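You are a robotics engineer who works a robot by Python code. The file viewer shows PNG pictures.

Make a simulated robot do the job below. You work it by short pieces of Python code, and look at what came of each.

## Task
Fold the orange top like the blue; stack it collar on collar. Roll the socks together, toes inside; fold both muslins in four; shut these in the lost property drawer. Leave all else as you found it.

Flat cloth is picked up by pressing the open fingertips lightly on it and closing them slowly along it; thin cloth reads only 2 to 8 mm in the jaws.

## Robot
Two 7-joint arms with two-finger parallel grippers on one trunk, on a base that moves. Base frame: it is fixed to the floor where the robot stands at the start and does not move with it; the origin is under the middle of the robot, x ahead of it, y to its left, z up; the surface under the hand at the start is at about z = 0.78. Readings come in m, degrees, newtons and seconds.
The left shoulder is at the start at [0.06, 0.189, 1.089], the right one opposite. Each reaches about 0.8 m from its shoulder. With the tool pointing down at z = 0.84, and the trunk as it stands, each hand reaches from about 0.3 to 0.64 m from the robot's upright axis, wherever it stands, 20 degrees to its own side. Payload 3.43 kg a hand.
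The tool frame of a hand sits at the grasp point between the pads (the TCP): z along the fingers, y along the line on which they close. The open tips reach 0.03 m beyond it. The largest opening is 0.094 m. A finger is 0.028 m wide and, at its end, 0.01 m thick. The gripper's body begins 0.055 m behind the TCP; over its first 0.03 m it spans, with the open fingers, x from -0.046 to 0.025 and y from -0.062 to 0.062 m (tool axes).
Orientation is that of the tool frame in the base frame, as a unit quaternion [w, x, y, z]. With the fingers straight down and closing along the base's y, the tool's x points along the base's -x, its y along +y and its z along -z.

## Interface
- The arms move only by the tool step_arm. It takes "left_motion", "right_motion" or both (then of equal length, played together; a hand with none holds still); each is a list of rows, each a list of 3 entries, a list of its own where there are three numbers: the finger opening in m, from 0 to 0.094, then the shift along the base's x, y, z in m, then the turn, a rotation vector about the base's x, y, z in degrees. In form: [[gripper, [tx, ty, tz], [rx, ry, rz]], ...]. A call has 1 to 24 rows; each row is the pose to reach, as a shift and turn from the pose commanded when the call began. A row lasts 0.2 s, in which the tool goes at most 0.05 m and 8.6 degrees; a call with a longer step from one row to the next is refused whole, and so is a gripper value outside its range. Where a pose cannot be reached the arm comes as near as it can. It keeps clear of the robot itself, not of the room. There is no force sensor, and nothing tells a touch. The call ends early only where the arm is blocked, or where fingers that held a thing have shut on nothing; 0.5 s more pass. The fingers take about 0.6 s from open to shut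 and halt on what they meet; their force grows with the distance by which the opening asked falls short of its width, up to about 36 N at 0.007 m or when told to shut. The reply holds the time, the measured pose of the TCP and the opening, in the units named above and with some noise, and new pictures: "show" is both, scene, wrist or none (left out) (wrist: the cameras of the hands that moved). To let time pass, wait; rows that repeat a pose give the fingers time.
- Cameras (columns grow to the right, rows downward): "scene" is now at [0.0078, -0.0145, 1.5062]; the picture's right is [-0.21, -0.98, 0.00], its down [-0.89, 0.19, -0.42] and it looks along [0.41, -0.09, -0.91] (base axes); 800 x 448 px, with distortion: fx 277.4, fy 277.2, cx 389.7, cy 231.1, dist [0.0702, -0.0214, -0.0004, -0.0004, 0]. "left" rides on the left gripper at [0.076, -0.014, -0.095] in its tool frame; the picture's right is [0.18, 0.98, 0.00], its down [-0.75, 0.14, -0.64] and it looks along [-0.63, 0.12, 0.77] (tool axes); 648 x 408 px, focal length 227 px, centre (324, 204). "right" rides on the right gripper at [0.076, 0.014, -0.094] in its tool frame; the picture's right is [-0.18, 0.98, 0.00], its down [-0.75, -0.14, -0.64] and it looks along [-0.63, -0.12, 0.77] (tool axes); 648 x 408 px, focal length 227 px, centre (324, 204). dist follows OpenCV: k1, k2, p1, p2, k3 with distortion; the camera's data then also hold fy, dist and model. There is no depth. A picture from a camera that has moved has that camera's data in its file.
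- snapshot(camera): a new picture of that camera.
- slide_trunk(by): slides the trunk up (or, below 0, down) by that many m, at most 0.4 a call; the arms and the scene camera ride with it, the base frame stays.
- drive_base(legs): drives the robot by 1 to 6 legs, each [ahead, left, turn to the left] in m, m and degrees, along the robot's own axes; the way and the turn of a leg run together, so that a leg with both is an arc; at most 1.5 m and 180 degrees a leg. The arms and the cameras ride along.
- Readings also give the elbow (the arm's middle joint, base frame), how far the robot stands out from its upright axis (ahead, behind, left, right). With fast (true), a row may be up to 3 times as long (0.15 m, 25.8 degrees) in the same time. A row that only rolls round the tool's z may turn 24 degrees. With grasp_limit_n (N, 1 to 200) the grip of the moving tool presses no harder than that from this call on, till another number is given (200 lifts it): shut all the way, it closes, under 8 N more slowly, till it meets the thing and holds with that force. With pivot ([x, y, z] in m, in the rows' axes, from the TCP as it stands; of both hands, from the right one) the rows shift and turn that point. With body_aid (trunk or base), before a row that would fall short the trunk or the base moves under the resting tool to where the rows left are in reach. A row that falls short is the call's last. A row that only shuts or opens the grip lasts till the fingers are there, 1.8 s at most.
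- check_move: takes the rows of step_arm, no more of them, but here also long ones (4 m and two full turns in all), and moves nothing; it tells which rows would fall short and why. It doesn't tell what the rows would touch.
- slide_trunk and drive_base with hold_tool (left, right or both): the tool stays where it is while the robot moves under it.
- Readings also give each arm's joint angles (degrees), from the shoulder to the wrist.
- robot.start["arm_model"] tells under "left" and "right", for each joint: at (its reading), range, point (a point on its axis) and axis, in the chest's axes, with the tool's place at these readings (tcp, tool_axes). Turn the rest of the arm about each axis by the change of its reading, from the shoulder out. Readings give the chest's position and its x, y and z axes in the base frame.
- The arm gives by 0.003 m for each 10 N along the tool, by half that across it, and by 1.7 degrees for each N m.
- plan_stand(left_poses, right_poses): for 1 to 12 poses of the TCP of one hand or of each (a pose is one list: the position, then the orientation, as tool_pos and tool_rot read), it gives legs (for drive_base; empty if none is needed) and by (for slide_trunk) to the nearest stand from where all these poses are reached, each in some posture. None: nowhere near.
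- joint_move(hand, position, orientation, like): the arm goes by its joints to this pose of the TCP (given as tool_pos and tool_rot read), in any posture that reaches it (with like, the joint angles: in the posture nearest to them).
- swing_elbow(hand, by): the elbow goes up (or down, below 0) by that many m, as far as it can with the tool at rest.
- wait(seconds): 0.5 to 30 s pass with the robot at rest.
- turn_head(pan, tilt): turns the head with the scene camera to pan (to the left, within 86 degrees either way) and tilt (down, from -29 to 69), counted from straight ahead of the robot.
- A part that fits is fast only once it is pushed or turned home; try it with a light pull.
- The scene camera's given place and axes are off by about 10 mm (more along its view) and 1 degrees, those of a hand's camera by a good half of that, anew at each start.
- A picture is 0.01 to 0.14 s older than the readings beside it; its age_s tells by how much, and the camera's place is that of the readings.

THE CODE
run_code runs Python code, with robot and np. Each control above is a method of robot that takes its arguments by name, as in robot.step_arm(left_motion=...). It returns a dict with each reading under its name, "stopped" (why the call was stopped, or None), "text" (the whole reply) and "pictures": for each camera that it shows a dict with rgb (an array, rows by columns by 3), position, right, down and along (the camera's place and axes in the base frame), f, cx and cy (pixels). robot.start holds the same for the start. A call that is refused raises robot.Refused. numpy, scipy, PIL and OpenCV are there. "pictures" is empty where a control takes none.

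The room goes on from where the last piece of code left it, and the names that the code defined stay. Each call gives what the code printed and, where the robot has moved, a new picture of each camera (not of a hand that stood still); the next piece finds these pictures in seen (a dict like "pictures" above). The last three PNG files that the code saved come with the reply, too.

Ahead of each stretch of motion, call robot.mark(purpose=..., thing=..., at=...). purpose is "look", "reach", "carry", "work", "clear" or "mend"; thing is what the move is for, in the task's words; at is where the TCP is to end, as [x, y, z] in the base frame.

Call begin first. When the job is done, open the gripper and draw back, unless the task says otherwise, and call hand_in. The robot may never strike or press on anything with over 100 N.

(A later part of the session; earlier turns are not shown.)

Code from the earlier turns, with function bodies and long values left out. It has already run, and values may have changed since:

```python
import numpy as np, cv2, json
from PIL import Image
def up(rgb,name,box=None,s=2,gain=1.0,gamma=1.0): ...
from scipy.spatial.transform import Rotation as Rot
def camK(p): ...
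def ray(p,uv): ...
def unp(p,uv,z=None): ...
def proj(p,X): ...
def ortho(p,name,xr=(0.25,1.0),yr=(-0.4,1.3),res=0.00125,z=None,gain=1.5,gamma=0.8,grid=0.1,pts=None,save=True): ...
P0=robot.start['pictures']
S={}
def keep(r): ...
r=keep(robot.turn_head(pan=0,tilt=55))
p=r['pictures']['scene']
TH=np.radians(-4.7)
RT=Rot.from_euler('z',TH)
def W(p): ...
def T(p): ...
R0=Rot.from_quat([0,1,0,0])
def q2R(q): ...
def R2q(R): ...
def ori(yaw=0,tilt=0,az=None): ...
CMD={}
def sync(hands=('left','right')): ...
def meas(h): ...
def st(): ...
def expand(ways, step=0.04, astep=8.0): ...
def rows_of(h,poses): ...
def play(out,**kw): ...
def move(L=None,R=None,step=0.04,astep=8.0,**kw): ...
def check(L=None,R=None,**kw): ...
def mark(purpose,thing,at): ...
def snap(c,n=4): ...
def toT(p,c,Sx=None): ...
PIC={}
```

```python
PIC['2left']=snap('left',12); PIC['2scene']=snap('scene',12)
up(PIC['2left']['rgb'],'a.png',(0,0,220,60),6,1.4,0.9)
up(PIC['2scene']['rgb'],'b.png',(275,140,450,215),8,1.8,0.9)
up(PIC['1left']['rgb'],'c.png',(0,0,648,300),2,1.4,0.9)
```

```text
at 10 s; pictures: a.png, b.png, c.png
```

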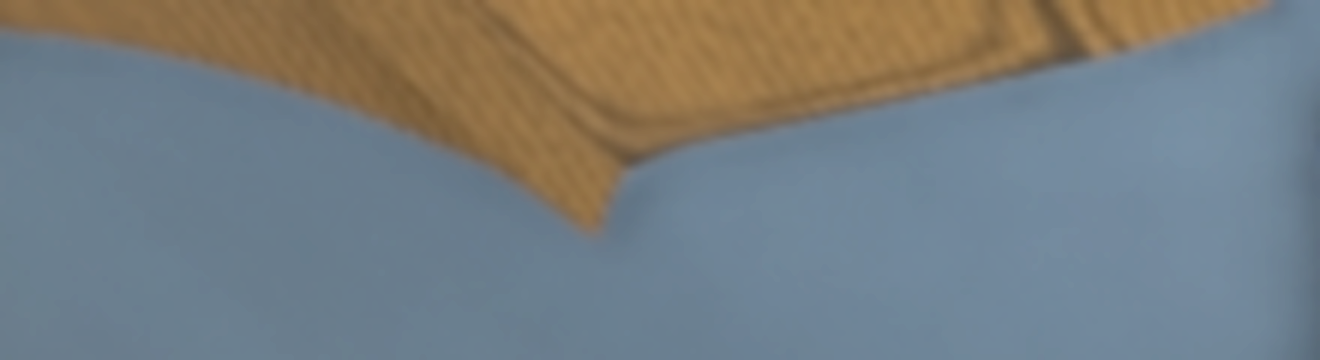

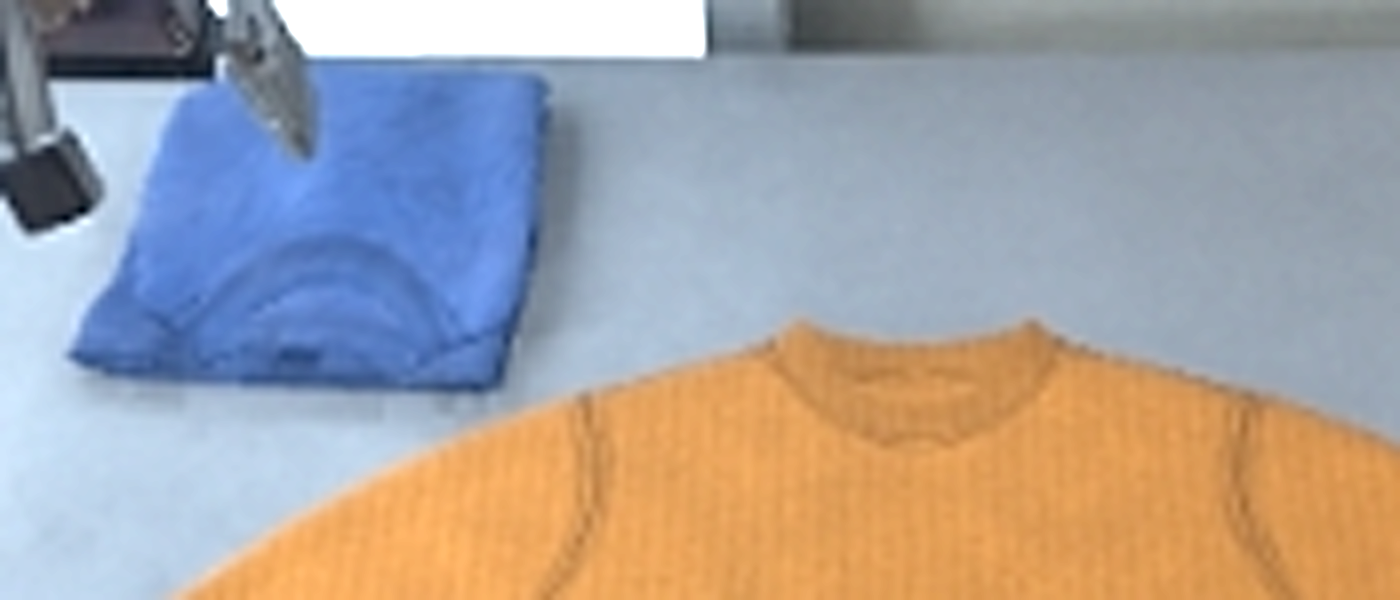

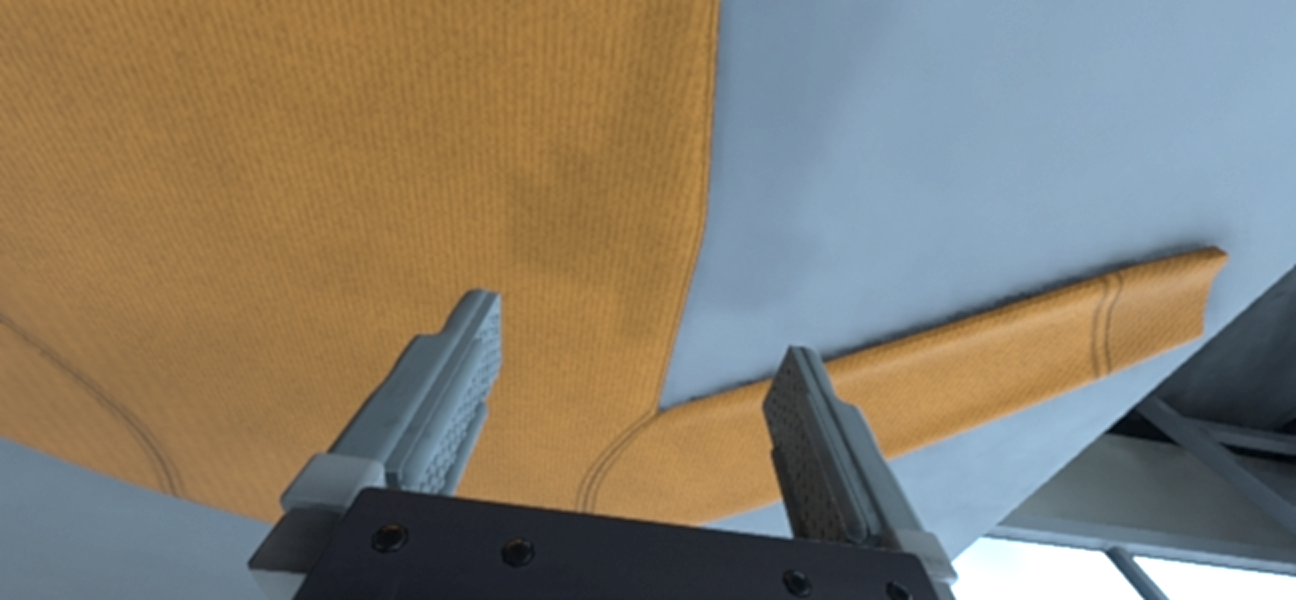

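```python
import time
from scipy.optimize import least_squares
AM=robot.start['arm_model']
def fk(h,q,allp=False):
    m=AM[h]; R=np.eye(3); t=np.zeros(3); P=[]
    for i in range(7):
        a=np.array(m['axis'][i]); a=a/np.linalg.norm(a); p=np.array(m['point'][i])
        P.append(R@p+t)
        Ri=cv2.Rodrigues(a*np.radians(q[i]-m['at'][i]))[0]
        t=R@(p-Ri@p)+t; R=R@Ri
    tcp=R@np.array(m['tcp'])+t; Rt=R@np.array(m['tool_axes']).T
    return (tcp,Rt,P) if allp else (tcp,Rt)
def ik(h,pos,R,stand,q0=None):
    # stand=(u,v,heading in table frame, chest z)
    Rz=Rot.from_euler('z',stand[2],degrees=True)
    p=Rz.inv().apply(np.array(pos)-np.array([stand[0],stand[1],stand[3]]))-np.array([0.005,0,0]); Rm=(Rz.inv()*R).as_matrix()
    lo,hi=np.array(AM[h]['range']).T; lo=lo+2; hi=hi-2
    q0=np.clip(np.array(S[h+'_joint angles'] if q0 is None else q0,float),lo+.1,hi-.1)
    def f(q):
        a,b=fk(h,q); return np.r_[(a-p)*1000,np.degrees(cv2.Rodrigues(b@Rm.T)[0].ravel())*3,(q-q0)*0.003]
    s=least_squares(f,q0,bounds=(lo,hi),max_nfev=60); e=f(s.x)
    return s.x,np.linalg.norm(e[:3]),np.linalg.norm(e[3:6])/3
print(fk('left',S['left_joint angles'])[0]+np.array([0.082,0.617,1.089]),meas('left'))
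for zc in (1.05,1.089,1.15,1.2):
  for tilt in (0,10,20,30,45):
    best=None
    for u in np.arange(0.55,0.9,0.01):
        q,e,a=ik('left',[u,0.135,0.81],ori(0,tilt),(0,0,0,zc))
        if e<1.5 and a<1: best=u
    print(zc,tilt,best)
```

```text
[0.76748361 0.90139235 0.95457512] [0.7691636  0.90095368 0.9509    ]
1.05 0 0.6100000000000001
1.05 10 0.6700000000000002
1.05 20 0.7200000000000002
1.05 30 0.7500000000000002
1.05 45 0.7900000000000003
1.089 0 0.6200000000000001
1.089 10 0.6800000000000002
1.089 20 0.7200000000000002
1.089 30 0.7500000000000002
1.089 45 0.7800000000000002
1.15 0 0.6200000000000001
1.15 10 0.6700000000000002
1.15 20 0.7000000000000002
1.15 30 0.7300000000000002
1.15 45 0.7600000000000002
1.2 0 0.6200000000000001
1.2 10 0.6600000000000001
1.2 20 0.6900000000000002
1.2 30 0.7200000000000002
1.2 45 0.7400000000000002
at 10 s; pictures: none, as the robot has not moved
```

```python
def tips(Sx,h):
    p=T(Sx[h+'_tool_pos']); R=RT.inv()*q2R(Sx[h+'_tool_rot']); w=Sx[h+'_width']
    return np.array([p+R.apply([0,s*(w/2+0.004),0.03]) for s in(-1,1)])
def tiles(items,name,half=16,s=8,cols=5,gain=1.8):
    ims=[]
    for p,uv,lab in items:
        c=np.round(uv).astype(int)
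        a=cv2.copyMakeBorder(np.asarray(p['rgb']),60,60,60,60,cv2.BORDER_CONSTANT)[c[1]+60-half:c[1]+60+half,c[0]+60-half:c[0]+60+half]
        a=cv2.resize(a,None,fx=s,fy=s,interpolation=cv2.INTER_CUBIC)
        a=(np.clip(a/255*gain,0,1)**0.8*255).astype(np.uint8)
        q=((np.array(uv)-c+half+0.5)*s).astype(int)
        cv2.drawMarker(a,tuple(int(x) for x in q),(255,0,0),cv2.MARKER_CROSS,10,1)
        cv2.putText(a,lab+' %.1f,%.1f'%tuple(uv),(2,12),0,0.4,(255,255,0),1)
        ims.append(a)
    while len(ims)%cols: ims.append(np.zeros_like(ims[0]))
    Image.fromarray(np.vstack([np.hstack(ims[i:i+cols]) for i in range(0,len(ims),cols)])).save(name)
it=[]
for k in('0scene','1scene','2scene'):
    for h in('left','right'):
        if k=='2scene' and h=='right': continue
        for i,uv in enumerate(proj(PIC[k],tips(PIC[k]['S'],h))): it.append((PIC[k],uv,k+h+str(i)))
tiles(it,'a.png')
it=[]
for h in('left','right'):
    p=PIC['1'+h];Sx=p['S']; pp=T(Sx[h+'_tool_pos']); R=RT.inv()*q2R(Sx[h+'_tool_rot'])
    for s in(-1,1):
        for x in(0.007,-0.007):
            it.append((p,proj(p,pp+R.apply([x,s*0.047,0.03]))[0],h+'%d %.3f'%(s,x)))
tiles(it,'b.png',half=32,s=5,cols=4,gain=1.3)
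```

```text
at 10 s; pictures: a.png, b.png
```

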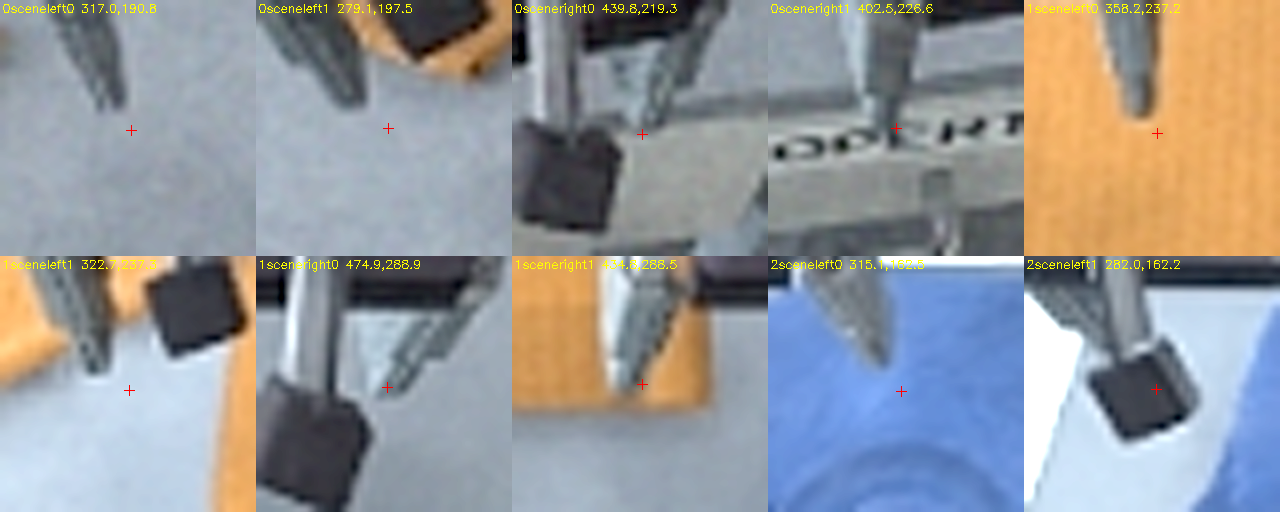

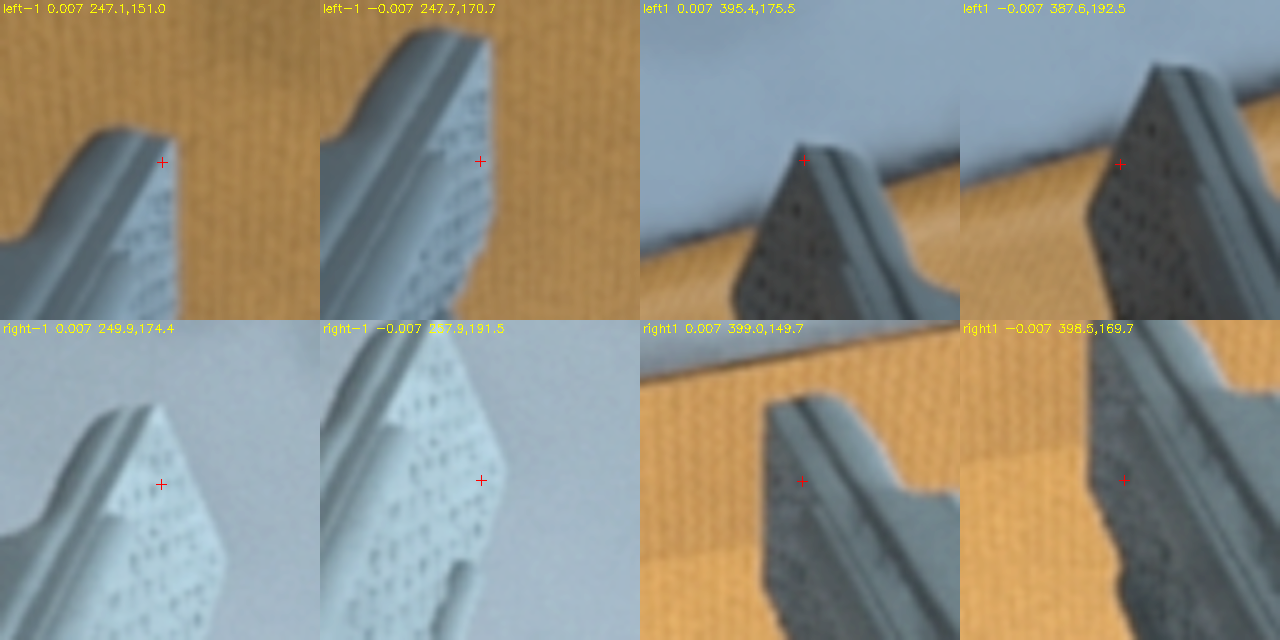

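```python
OBS=[('cuffRa','0left',(307,197)),('cuffRb','0left',(346,177)),('cuffRa','0right',(566,253)),('cuffRb','0right',(611,231)),('cuffRa','2scene',(535,254)),('cuffRb','2scene',(526,261)),
('cuffRa','0scene',(300,180)),('cuffRb','0scene',(290,192)),
('hemR','1right',(339,136)),('hemR','2scene',(443,291)),('hemR','0left',(614,157)),('pitL','1left',(329,205)),('pitL','2scene',(338,222)),
('colL','2left',(99,39)),('colL','2scene',(375,180)),('tabFL','2left',(393,184)),('tabFL','0scene',(37,91)),('blueR','2left',(221,23)),('blueL','2left',(410,83)),('blueR','2scene',(337,188)),('blueL','2scene',(284,184)),
('blueL','0scene',(36,135)),('tabNR','0right',(139,177)),('tabNR','2scene',(764,311)),('sockA','0left',(229,60)),('sockA','0right',(538,192)),('sockA','0scene',(333,209)),('sockA','2scene',(660,281)),('sockB','0left',(139,241)),('sockB','0scene',(362,139))]
tiles([(PIC[k],np.array(uv,float),n+' '+k) for n,k,uv in OBS],'a.png',half=14,s=8,cols=6,gain=1.5)
```

```text
at 10 s; pictures: a.png
```

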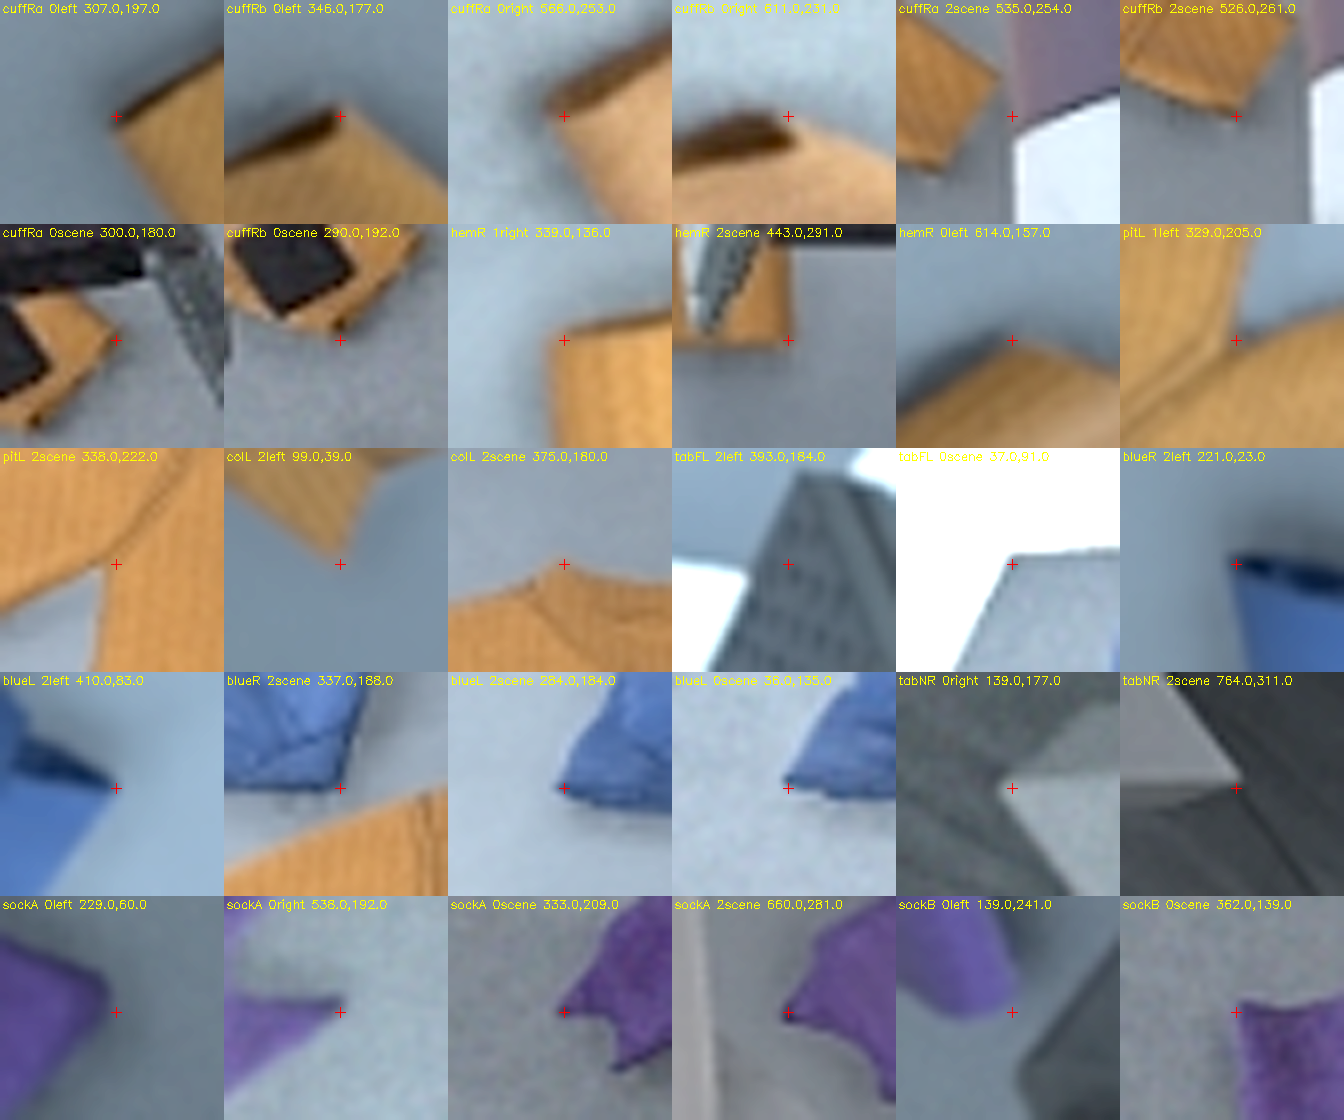

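```python
OBS=[('cuffRa','0left',(306.3,198)),('cuffRb','0left',(346,176)),('cuffRa','0right',(564,252.5)),('cuffRa','2scene',(533,249)),('cuffRb','2scene',(526,260.5)),
('cuffRa','0scene',(300,179)),('cuffRb','0scene',(290,191)),
('hemR','1right',(337.5,135.3)),('hemR','2scene',(443.3,291.8)),('hemR','0left',(614.5,157)),('pitL','1left',(328.5,205)),('pitL','2scene',(336.3,222.3)),
('colL','2left',(98.7,38.7)),('colL','2scene',(375,179.7)),('tabFL','0scene',(37,90)),('blueR','2left',(220.5,22)),('blueL','2left',(410,82.7)),('blueR','2scene',(336.7,187.7)),('blueL','2scene',(283,184)),
('blueL','0scene',(35.5,134.5)),('tabNR','0right',(137.5,176)),('tabNR','2scene',(764.5,310)),('sockA','0left',(228.5,57.5)),('sockA','0right',(538.7,190.3)),('sockA','0scene',(332.3,209)),('sockA','2scene',(659.5,281.5)),('sockB','0left',(139.5,239)),('sockB','0scene',(362,138))]
OBS=[o for o in OBS if o[0]!='tabFL']
HT={'cuffRa':.004,'cuffRb':.005,'hemR':.003,'pitL':.003,'colL':.003,'blueR':.01,'blueL':.008,'tabNR':0,'sockA':.004,'sockB':.004}
FT=[('1left','left',1,-1,(249.3,146.2)),('1left','left',-1,-1,(250.3,180.5)),('1left','left',1,1,(394.4,172.3)),('1left','left',-1,1,(381.0,202.7)),
('1right','right',1,-1,(248.9,158.4)),('1right','right',-1,-1,(262.9,189.5)),('1right','right',1,1,(391.8,134.3)),('1right','right',-1,1,(391.1,171.1))]
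ST=[('0scene','left',-1,(315.0,188.3)),('0scene','left',1,(274.6,194.9)),('0scene','right',-1,(440.5,218.8)),('0scene','right',1,(400.5,227.5)),('1scene','left',-1,(356.2,235.5)),('1scene','left',1,(318.6,235.3)),('1scene','right',-1,(475.9,290.2)),('1scene','right',1,(432.6,289.9)),('2scene','left',-1,(312.5,160.0))]
def corr(p,c):
    Rm=np.array([p['right'],p['down'],p['along']]); q=dict(p)
    q['position']=np.array(p['position'])+Rm.T@c[:3]
    R2=cv2.Rodrigues(np.array(c[3:6],float))[0]@Rm
    q['right'],q['down'],q['along']=R2
    return q
def tool(Sx,h): return T(Sx[h+'_tool_pos']),RT.inv()*q2R(Sx[h+'_tool_rot'])
def bundle(OBS,extra=None):
    names=sorted(set(o[0] for o in OBS))
    x0=np.r_[np.zeros(18),0.78,0.012,np.concatenate([np.r_[np.mean([unp(PIC[k],uv)[:2] for n,k,uv in OBS if n==m],0),HT.get(m,0.003)] for m in names])]
    ci={'scene':0,'left':6,'right':12}
    def f(x,show=False):
        C={k:corr(PIC[k],x[ci[PIC[k]['cam']]:ci[PIC[k]['cam']]+6]) for k in set([o[1] for o in OBS]+[o[0] for o in FT+ST])}
        e=[]
        for n,k,uv in OBS:
            i=20+3*names.index(n); X=np.r_[x[i:i+2],x[18]+x[i+2]]
            d=proj(C[k],X)[0]-uv; dist=np.linalg.norm(X-C[k]['position'])
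            sg=0.8 if C[k]['cam']=='scene' else np.hypot(0.8,0.002*227/dist)
            e+=list(d/sg)
            if show: print(n,k,np.round(d,1),np.round(X,4))
        for k,h,sx,sy,uv in FT:
            p,R=tool(PIC[k]['S'],h); d=proj(C[k],p+R.apply([sx*x[19],sy*0.047,0.03]))[0]-uv; e+=list(d/1.0)
            if show: print(k,np.round(d,1))
        for k,h,sy,uv in ST:
            p,R=tool(PIC[k]['S'],h); d=proj(C[k],p+R.apply([x[19],sy*0.050,0.03]))[0]-uv; e+=list(d/1.5)
            if show: print(k,h,np.round(d,1))
        sg=np.r_[[.007,.007,.012],[.012]*3,[.004]*3,[.008]*3,[.004]*3,[.008]*3]
        e+=list(x[:18]/sg)+[(x[18]-0.78)/0.004]+[(x[22+3*i]-HT.get(m,0.003))/(0.004 if 'blue' in m else 0.0015) for i,m in enumerate(names)]
        if extra: e+=list(extra(x))
        return np.array(e)
    s=least_squares(f,x0,loss='soft_l1',f_scale=2); f(s.x,True)
    print(np.round(s.x[:20],4),s.cost)
    return {c:s.x[i:i+6] for c,i in ci.items()},s.x[18]
CAL,zt=bundle(OBS)
```

```text
cuffRa 0left [0.5 1.6] [0.5357 0.1835 0.7794]
cuffRb 0left [-0.9  1.5] [0.4946 0.2154 0.7801]
cuffRa 0right [ 0.2 -1.5] [0.5357 0.1835 0.7794]
cuffRa 2scene [ 0.2 -0.2] [0.5357 0.1835 0.7794]
cuffRb 2scene [0.3 0.4] [0.4946 0.2154 0.7801]
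cuffRa 0scene [ 0.4 -0.3] [0.5357 0.1835 0.7794]
cuffRb 0scene [-0.5  0.2] [0.4946 0.2154 0.7801]
hemR 1right [ 0.2 -2.9] [0.4007 0.463  0.778 ]
hemR 2scene [ 0.5 -0.3] [0.4007 0.463  0.778 ]
hemR 0left [0.1 1.1] [0.4007 0.463  0.778 ]
pitL 1left [0.5 0.7] [0.6346 0.7824 0.7784]
pitL 2scene [0.3 0.3] [0.6346 0.7824 0.7784]
colL 2left [-0.2 -0.1] [0.8276 0.6648 0.7781]
colL 2scene [-0.2 -0.4] [0.8276 0.6648 0.7781]
blueR 2left [-0.2 -0. ] [0.781  0.7966 0.7846]
blueL 2left [0.1 0.3] [0.7985 0.9842 0.782 ]
blueR 2scene [-0.1 -0.1] [0.781  0.7966 0.7846]
blueL 2scene [0.4 0.2] [0.7985 0.9842 0.782 ]
blueL 0scene [-0.2 -0. ] [0.7985 0.9842 0.782 ]
tabNR 0right [ 0.7 -0.9] [ 0.3596 -0.3435  0.7753]
tabNR 2scene [ 0.4 -0.5] [ 0.3596 -0.3435  0.7753]
sockA 0left [-5.   0.9] [0.419  0.0924 0.7801]
sockA 0right [0.3 0.2] [0.419  0.0924 0.7801]
sockA 0scene [ 0.4 -0.4] [0.419  0.0924 0.7801]
sockA 2scene [-78.6   4.4] [0.419  0.0924 0.7801]
sockB 0left [0.2 0.8] [ 0.6673 -0.0181  0.7794]
sockB 0scene [0.3 0.5] [ 0.6673 -0.0181  0.7794]
1left [ 0.3 -0.2]
1left [0.  0.4]
1left [ 0.4 -0.7]
1left [-0.2 -1. ]
1right [-0.3  0.1]
1right [-0.7  0.6]
1right [0.2 0.6]
1right [ 0.3 -0.1]
0scene left [-1.5  0.5]
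0scene left [0.7 0.7]
0scene right [-0.7 -0.8]
0scene right [ 1.7 -2. ]
1scene left [-1.1  0.4]
1scene left [0.7 0.7]
1scene right [-1.1 -1. ]
1scene right [ 1.8 -1. ]
2scene left [-1.3 -0. ]
[ 5.600e-03  3.900e-03  1.390e-02  1.420e-02  2.000e-04 -1.600e-03
  1.300e-03 -2.300e-03 -7.000e-03  6.600e-03  2.700e-03  9.600e-03
  7.000e-04  7.400e-03 -9.300e-03 -7.600e-03 -6.300e-03  8.200e-03
  7.754e-01  1.320e-02] 224.0890659418543
at 10 s; pictures: none, as the robot has not moved
```

```python
OBS=[o for o in OBS if not(o[0]=='sockA' and o[1] in('2scene','0left'))]
import io,contextlib
buf=io.StringIO()
with contextlib.redirect_stdout(buf): CAL,zt=bundle(OBS)
print(buf.getvalue()[-330:]); ZT=zt
def cs(c,n=4): return corr(snap(c,n),CAL[c])
p=corr(PIC['2scene'],CAL['scene'])
ortho(p,'a.png',xr=(0.3,1.06),yr=(0.12,1.12),res=0.0008,gain=1.3,z=ZT+0.003,grid=0.05)
p2=corr(PIC['2left'],CAL['left'])
def tri(pa,ua,pb,ub):
    o1,v1=ray(pa,ua);o2,v2=ray(pb,ub);v1=v1[0];v2=v2[0]
    t=np.linalg.lstsq(np.c_[v1,-v2],o2-o1,rcond=None)[0]
    a=o1+t[0]*v1;b=o2+t[1]*v2
    return (a+b)/2,np.linalg.norm(a-b)
print('blue neck bottom',tri(p2,(100+625/3,357/3),p,(275+325/8,140+235/8)))
ortho(p2,'b.png',xr=(0.72,1.08),yr=(0.72,1.1),res=0.0005,gain=1.2,z=0.79,grid=0.05)
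```

```text
-1.3  0.5]
1scene left [0.5 0.8]
1scene right [-1.6 -0.7]
1scene right [ 1.4 -0.8]
2scene left [-1.3  0.1]
[ 6.20e-03  2.40e-03  1.30e-02  1.55e-02  2.00e-04 -0.00e+00  1.40e-03
 -2.40e-03 -6.70e-03  7.30e-03  3.20e-03  8.60e-03  1.20e-03  7.20e-03
 -9.50e-03 -5.90e-03 -3.60e-03  9.70e-03  7.75e-01  1.32e-02] 19.992193448090315

blue neck bottom (array([0.87941529, 0.88473025, 0.77714851]), np.float64(0.0014480462192442334))
at 10 s; pictures: a.png, b.png
```

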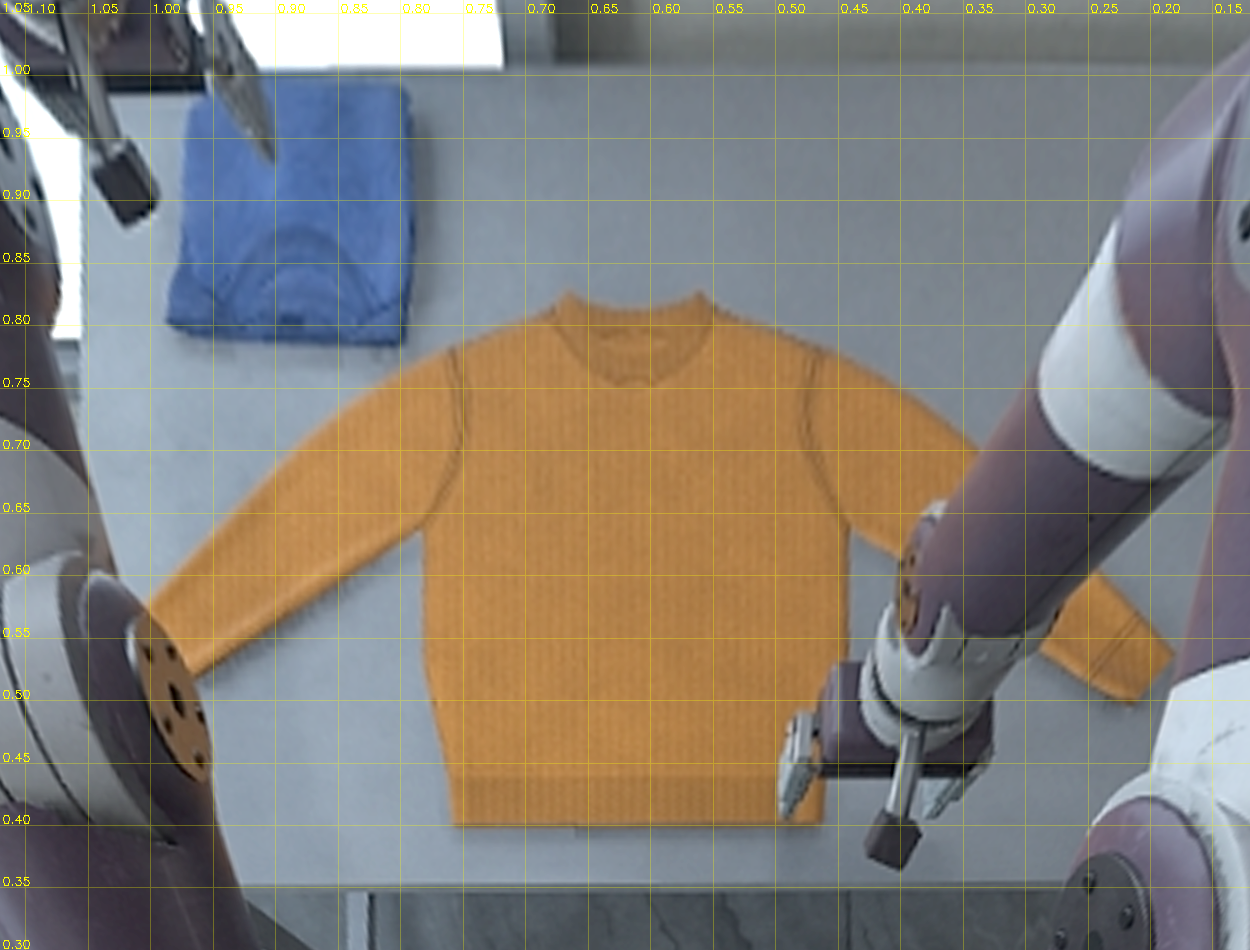

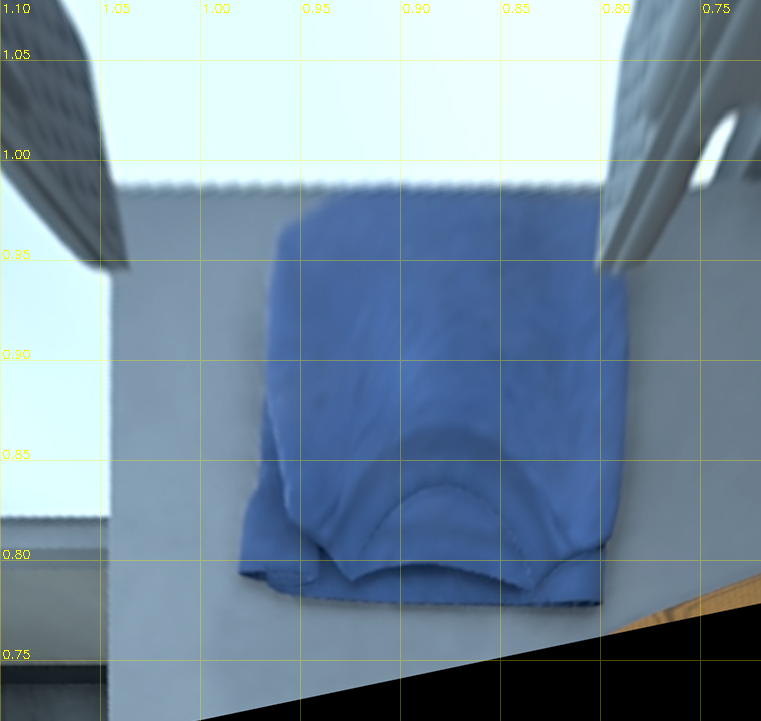

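```python
mark("reach","orange top's shoulders",[0.775,0.735,0.81])
move(L=[([0.69,0.735,0.88],ori(-90,0),0.05)],R=[([0.52,0.47,0.91],ori(90,0),0.05)],astep=8.4)
st()
pr=cs('right'); pl=cs('left')
up(pr['rgb'],'a.png',None,2,1.4,0.8)
```

```text
left T [0.6968 0.7559 0.8885] err [ 6.8 20.9  8.5] z [ 0.06 -0.04 -1.  ] y [0.98 0.19 0.05] w 0.054 [-4.4, 59.8, 4.1, 57.8, 2.4, 54.6, -75.7]
right T [0.5084 0.4686 0.9078] err [-11.6  -1.4  -2.2] z [-0. -0. -1.] y [-0.99  0.13  0.  ] w 0.054 [-6.5, 24.4, 18.3, 106.2, -0.4, 31.3, -75.5]
baseT [0.077 0.617] 0.0 chest z 1.0889 head [0.0, 55.0] t 12.9
at 13 s; pictures: scene, right, left, a.png
```

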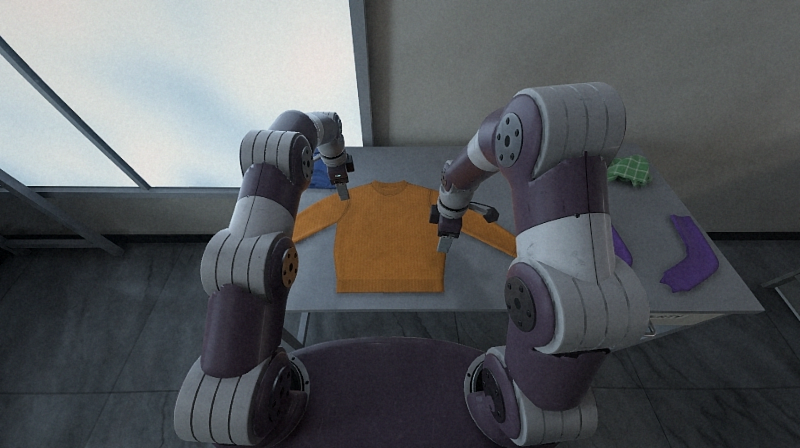

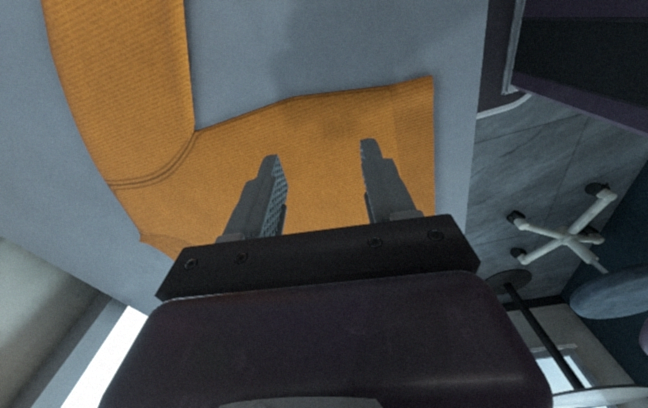

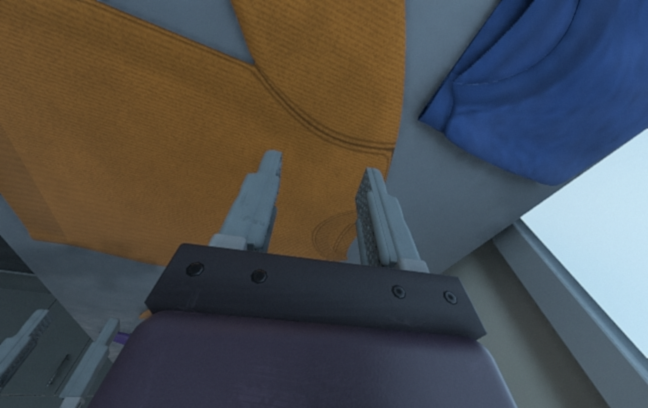

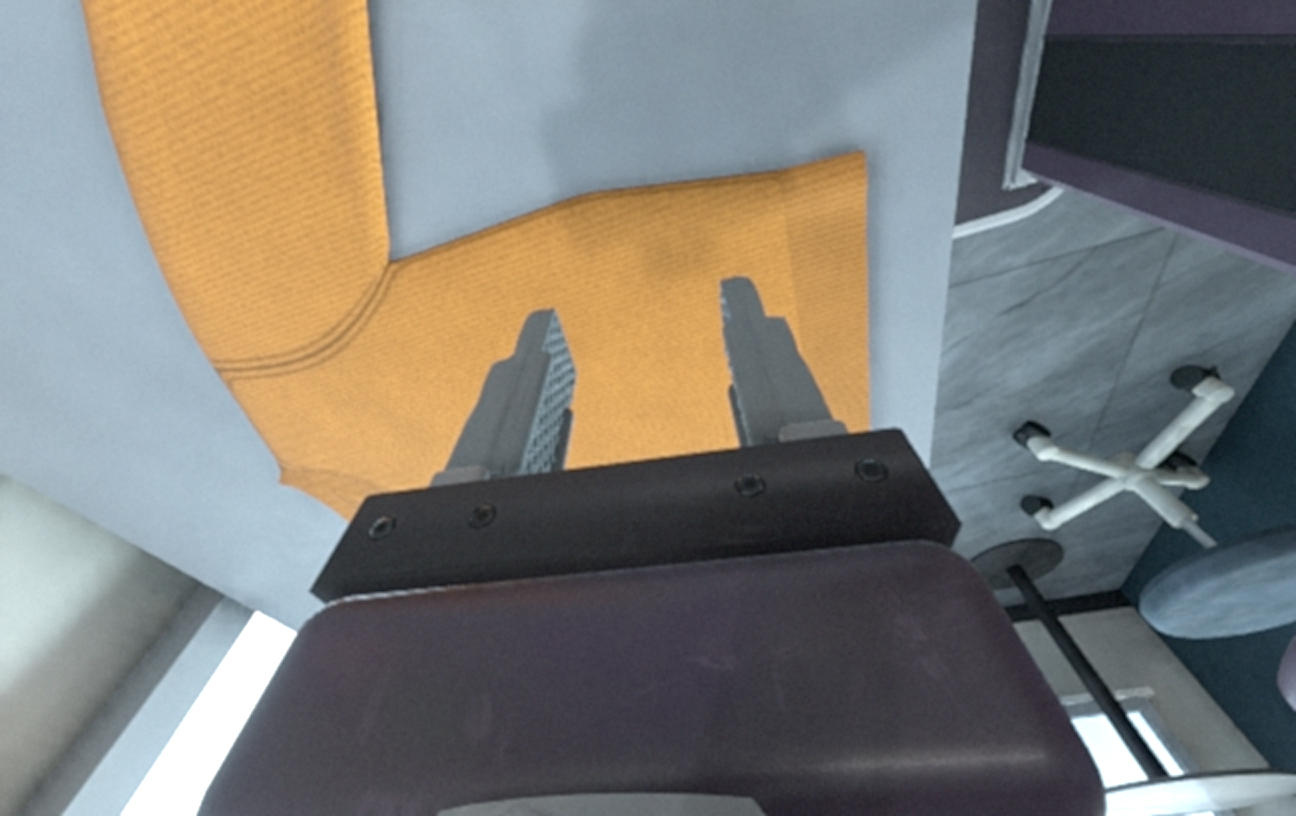

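```python
print({k:v for k,v in S.items() if 'left_' not in k and 'right_' not in k})
def az(p,uv):
    o,v=ray(p,np.array(uv)/2); return o,v[0,1]/v[0,0]
for uv in[(1028,142),(1296,212),(1040,35),(1296,38),(1020,168),(1296,272)]: print(az(pr,uv))
o,a=az(pr,(1296,212)); o,b=az(pr,(1296,38))
du=(2*(0.617-o[1]))/(a+b); print('front u',o[0]+du,'from axis',o[0]+du-0.077,'half widths',a*du+o[1]-0.617, az(pr,(1296,272))[1]*du+o[1]-0.617)
o,v=ray(pr,np.array([1020,168])/2); print(o+v[0]*du/v[0,0])
```

```text
{'stopped': None, 'time_s': 12.9, 'trunk travel left (down, up)': [-0.661, 0.329], 'robot x, y, heading': [0.1275, 0.6086, -4.7], 'stands out': [0.66, 0.24, 0.26, 0.26], 'chest position': [0.1333, 0.6078, 1.0889], 'chest axes': [[0.9966, -0.0825, -0.0023], [0.0825, 0.9966, 0.0], [0.0022, -0.0002, 1.0]], 'head pan, tilt': [0.0, 55.0], "left joints allow a turn about the tool's z of": [90.0, -240.0], 'left hand out of reach, approached as far as the arm can': 'row 11 (row 11: joint 3, 6 at its end (1 is at the shoulder); short by 0.007 m and 4.0 degrees)', "right joints allow a turn about the tool's z of": [240.0, -90.0]}
(array([0.48316571, 0.39516398, 1.01439091]), np.float64(-0.5753857204437762))
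(array([0.48316571, 0.39516398, 1.01439091]), np.float64(-0.5678010889591327))
(array([0.48316571, 0.39516398, 1.01439091]), np.float64(-0.3176746013240708))
(array([0.48316571, 0.39516398, 1.01439091]), np.float64(-0.3222424876904102))
(array([0.48316571, 0.39516398, 1.01439091]), np.float64(-0.6515962693548359))
(array([0.48316571, 0.39516398, 1.01439091]), np.float64(-0.6607644730659702))
front u -0.015317780863720265 from axis -0.09231778086372026 half widths 0.06120345489119816 0.10754416750577733
[-0.01531778  0.71997397  0.23763331]
at 13 s; pictures: none, as the robot has not moved
```

```python
def keep(r):
    S.clear()
    for k,v in r.items():
        if k not in('pictures','text'): S[k]=v
    if r.get('stopped'): print('STOPPED:',r['stopped'])
    for k in r:
        if k not in robot.start and 'joints allow' not in k: print('NOTE',k,':',r[k])
    return r
def short(r): return bool(r['stopped']) or any(('out of reach' in k or 'short' in k) for k in r)
def play(out,**kw):
    n=len(next(iter(out.values()))); nc=int(np.ceil(n/24)); m=int(np.ceil(n/nc))
    for i in range(0,n,m):
        a={h+'_motion':rows_of(h,out[h][i:i+m]) for h in out}
        r=keep(robot.step_arm(**a,**kw))
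        for h in out: CMD[h]=list(out[h][i:i+m][-1])
        if short(r):
            sync(out.keys()); raise RuntimeError('call ended short')
    return r
def stand():
    b=S['robot x, y, heading']; t=T([b[0],b[1],0]); return np.array([t[0],t[1],b[2]+4.7,S['chest position'][2]])
def drive_to(u,v,hd=0,**kw):
    s=stand(); d=Rot.from_euler('z',-s[2],degrees=True).apply([u-s[0],v-s[1],0])
    r=keep(robot.drive_base(legs=[[float(d[0]),float(d[1]),float(hd-s[2])]],**kw)); sync(); return r
mark("reach","orange top's shoulders",[0.755,0.735,0.805])
drive_to(0.175,0.562)
st()
check(L=[([0.756,0.735,0.83],ori(-90,0),0.05),([0.756,0.735,0.80],)],R=[([0.757,0.485,0.83],ori(90,0),0.05),([0.757,0.485,0.80],)])
```

```text
left T [0.7935 0.7019 0.8888] err [0. 0. 0.] z [ 0.06 -0.04 -1.  ] y [0.98 0.2  0.05] w 0.054 [-4.4, 59.8, 4.1, 57.9, 2.4, 54.6, -75.7]
right T [0.6053 0.4145 0.9083] err [0. 0. 0.] z [ 0.  0. -1.] y [-0.99  0.13 -0.  ] w 0.054 [-6.4, 24.1, 18.4, 106.5, 0.1, 30.9, -76.1]
baseT [0.178 0.56 ] 0.1 chest z 1.0892 head [0.0, 55.0] t 14.7
every row is in reach
at 15 s; pictures: scene, right, left
```

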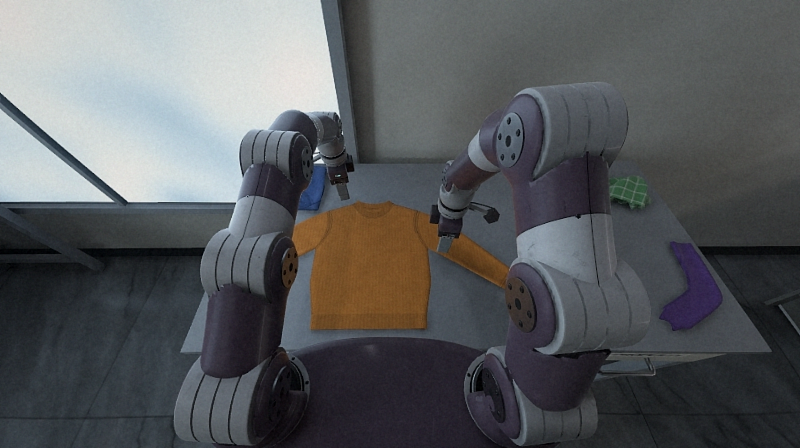

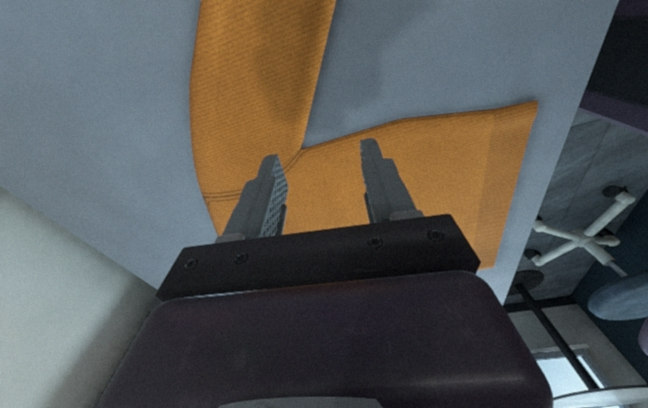

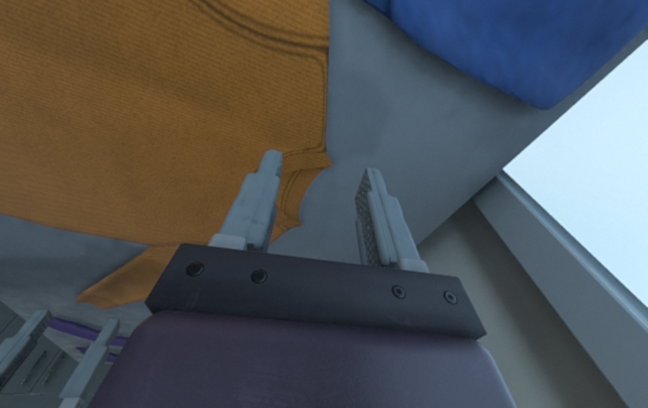

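```python
move(L=[([0.758,0.735,0.86],ori(-90,0),0.05),([0.758,0.735,0.82],)],R=[([0.755,0.485,0.86],ori(90,0),0.05),([0.76,0.485,0.82],)],step=[0.04,0.02])
st()
pr=cs('right'); pl=cs('left')
def tp(h): return list(tips(S,h))
a=ortho(pl,'a.png',xr=(0.66,0.88),yr=(0.62,0.84),res=0.0004,z=ZT+.003,grid=0.02,gain=1.4,pts=tp('left'))
b=ortho(pr,'b.png',xr=(0.66,0.88),yr=(0.38,0.60),res=0.0004,z=ZT+.003,grid=0.02,gain=1.4,pts=tp('right'))
```

```text
left T [0.7583 0.7355 0.8199] err [ 0.3  0.5 -0.1] z [ 0.   -0.01 -1.  ] y [ 1. -0.  0.] w 0.05 [-1.7, 60.1, 10.0, 63.9, 0.4, 45.8, -88.6]
right T [0.7609 0.4852 0.8195] err [ 0.9  0.2 -0.5] z [-0. -0. -1.] y [-1.  0.  0.] w 0.05 [-12.2, 64.5, 6.4, 59.8, -0.3, 49.3, -77.4]
baseT [0.178 0.56 ] 0.2 chest z 1.0891 head [0.0, 55.0] t 16.8
at 17 s; pictures: scene, right, left, a.png, b.png
```

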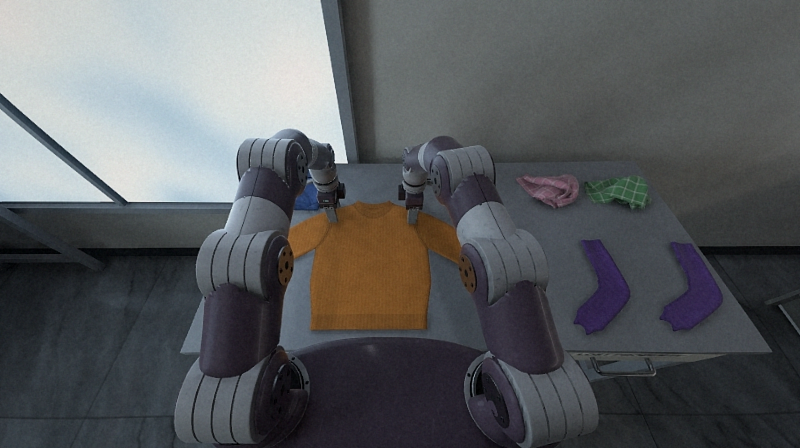

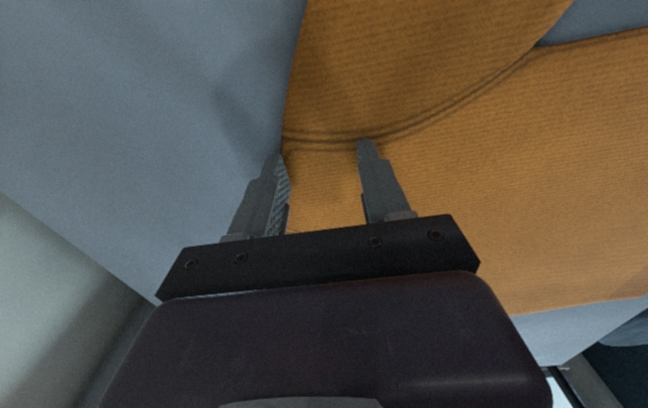

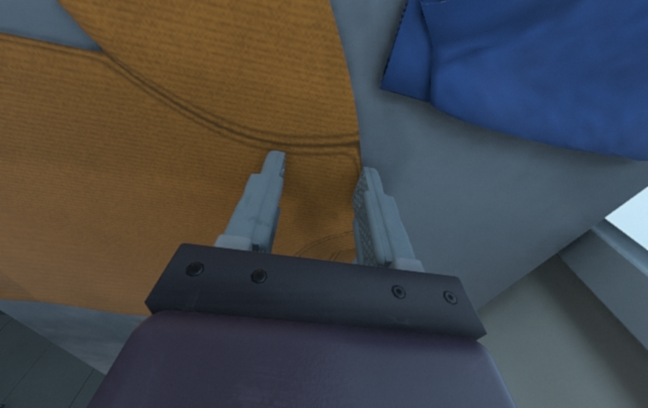

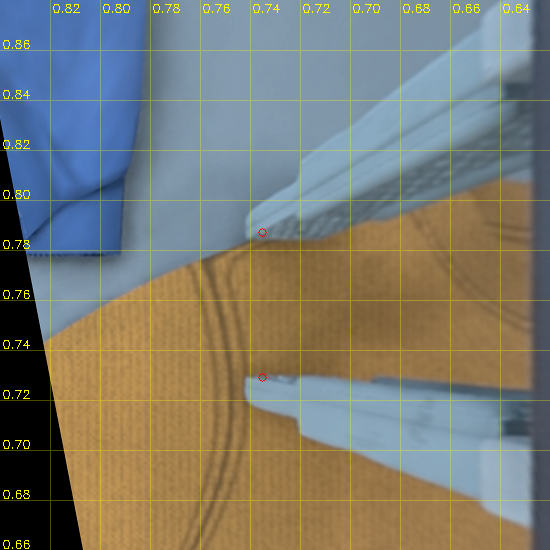

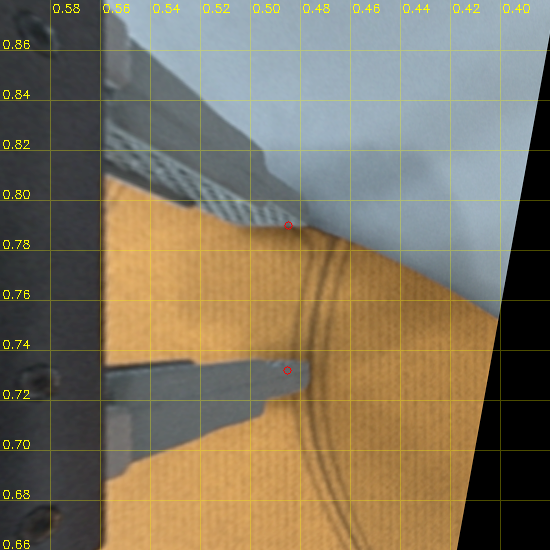

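```python
move(L=[([0.754,0.735,0.805],)],R=[([0.760,0.491,0.805],)],step=0.008)
st()
```

```text
left T [0.7542 0.735  0.809 ] err [ 0.2 -0.   4. ] z [ 0.01 -0.01 -1.  ] y [1.   0.   0.01] w 0.0497 [-1.6, 61.3, 10.6, 63.5, 0.4, 44.3, -88.7]
right T [0.7614 0.4898 0.8145] err [ 1.4 -1.2  9.5] z [ 0. -0. -1.] y [-1.  0. -0.] w 0.05 [-12.7, 66.3, 6.0, 58.1, -0.3, 49.5, -77.0]
baseT [0.178 0.56 ] 0.1 chest z 1.0897 head [0.0, 55.0] t 17.7
at 18 s; pictures: scene, right, left
```

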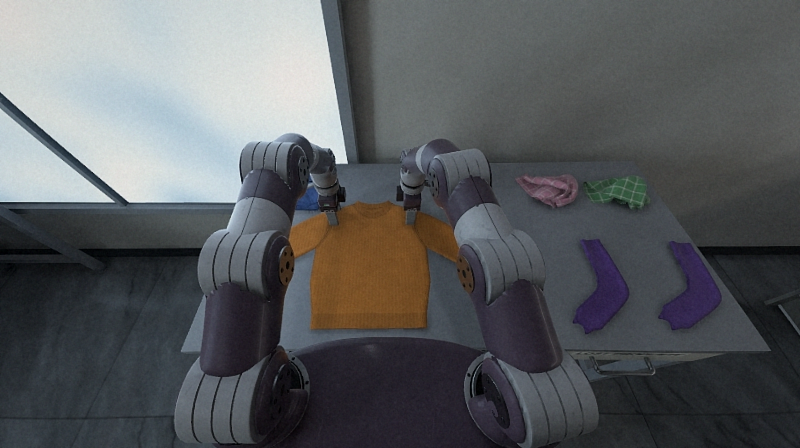

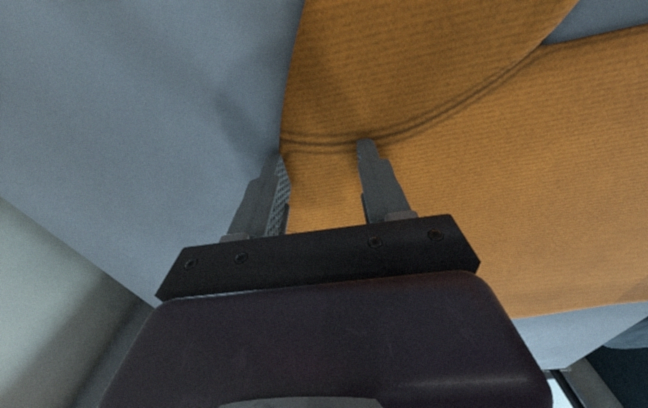

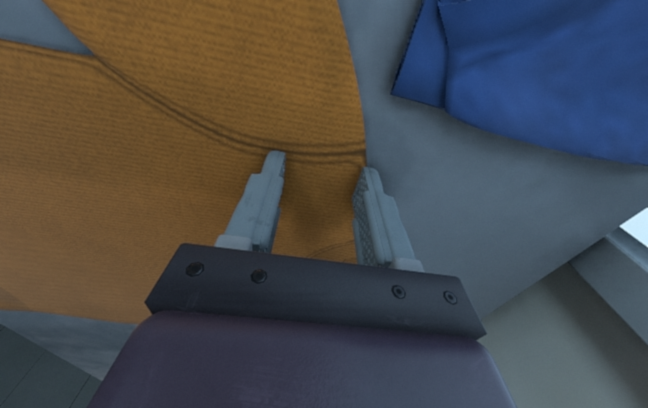

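```python
def pinch(hz,n=6,hold=2):
    # hz: {hand: z to press at}; closes slowly while pressing lightly
    out={}
    for h,z in hz.items():
        p,R,g=CMD[h]; q=p.copy()
        if z is not None: q[2]=z
        out[h]=[[q,R,g]]*(1 if abs(q[2]-p[2])>0.0015 else 0)
    m=max(len(v) for v in out.values())
    for h,z in hz.items():
        p,R,g=CMD[h]; q=p.copy()
        if z is not None: q[2]=z
        out[h]=[[q,R,g]]*m+[[q,R,g*(1-(j+1)/n)] for j in range(n)]+[[q,R,0.0]]*hold
    return play(out)
pinch({'left':0.807,'right':0.812})
st()
mark("work","orange top (turn it face down)",[0.755,0.735,0.87])
move(L=[([0.752,0.733,0.87],)],R=[([0.755,0.493,0.875],)],step=0.02)
st()
```

```text
left T [0.7545 0.7354 0.8093] err [0.5 0.4 2.3] z [-0.   -0.01 -1.  ] y [ 1.  0. -0.] w 0.007 [-1.7, 61.2, 10.5, 63.5, 0.3, 44.9, -88.6]
right T [0.7608 0.4913 0.8151] err [0.8 0.3 3.1] z [ 0.  0. -1.] y [-1. -0. -0.] w 0.007 [-12.7, 65.5, 6.4, 58.8, 0.1, 49.0, -77.5]
baseT [0.178 0.56 ] 0.1 chest z 1.089 head [0.0, 55.0] t 26.0
left T [0.7522 0.733  0.8704] err [ 0.2 -0.   0.4] z [ 0. -0. -1.] y [ 1. -0.  0.] w 0.0041 [-2.0, 52.9, 9.8, 68.0, 0.3, 49.0, -88.3]
right T [0.7552 0.4929 0.8744] err [ 0.2 -0.1 -0.6] z [ 0.  0. -1.] y [-1. -0. -0.] w 0.0041 [-13.0, 57.2, 6.0, 63.7, 0.1, 53.0, -77.1]
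baseT [0.178 0.56 ] 0.1 chest z 1.089 head [0.0, 55.0] t 27.8
at 28 s; pictures: scene, right, left
```

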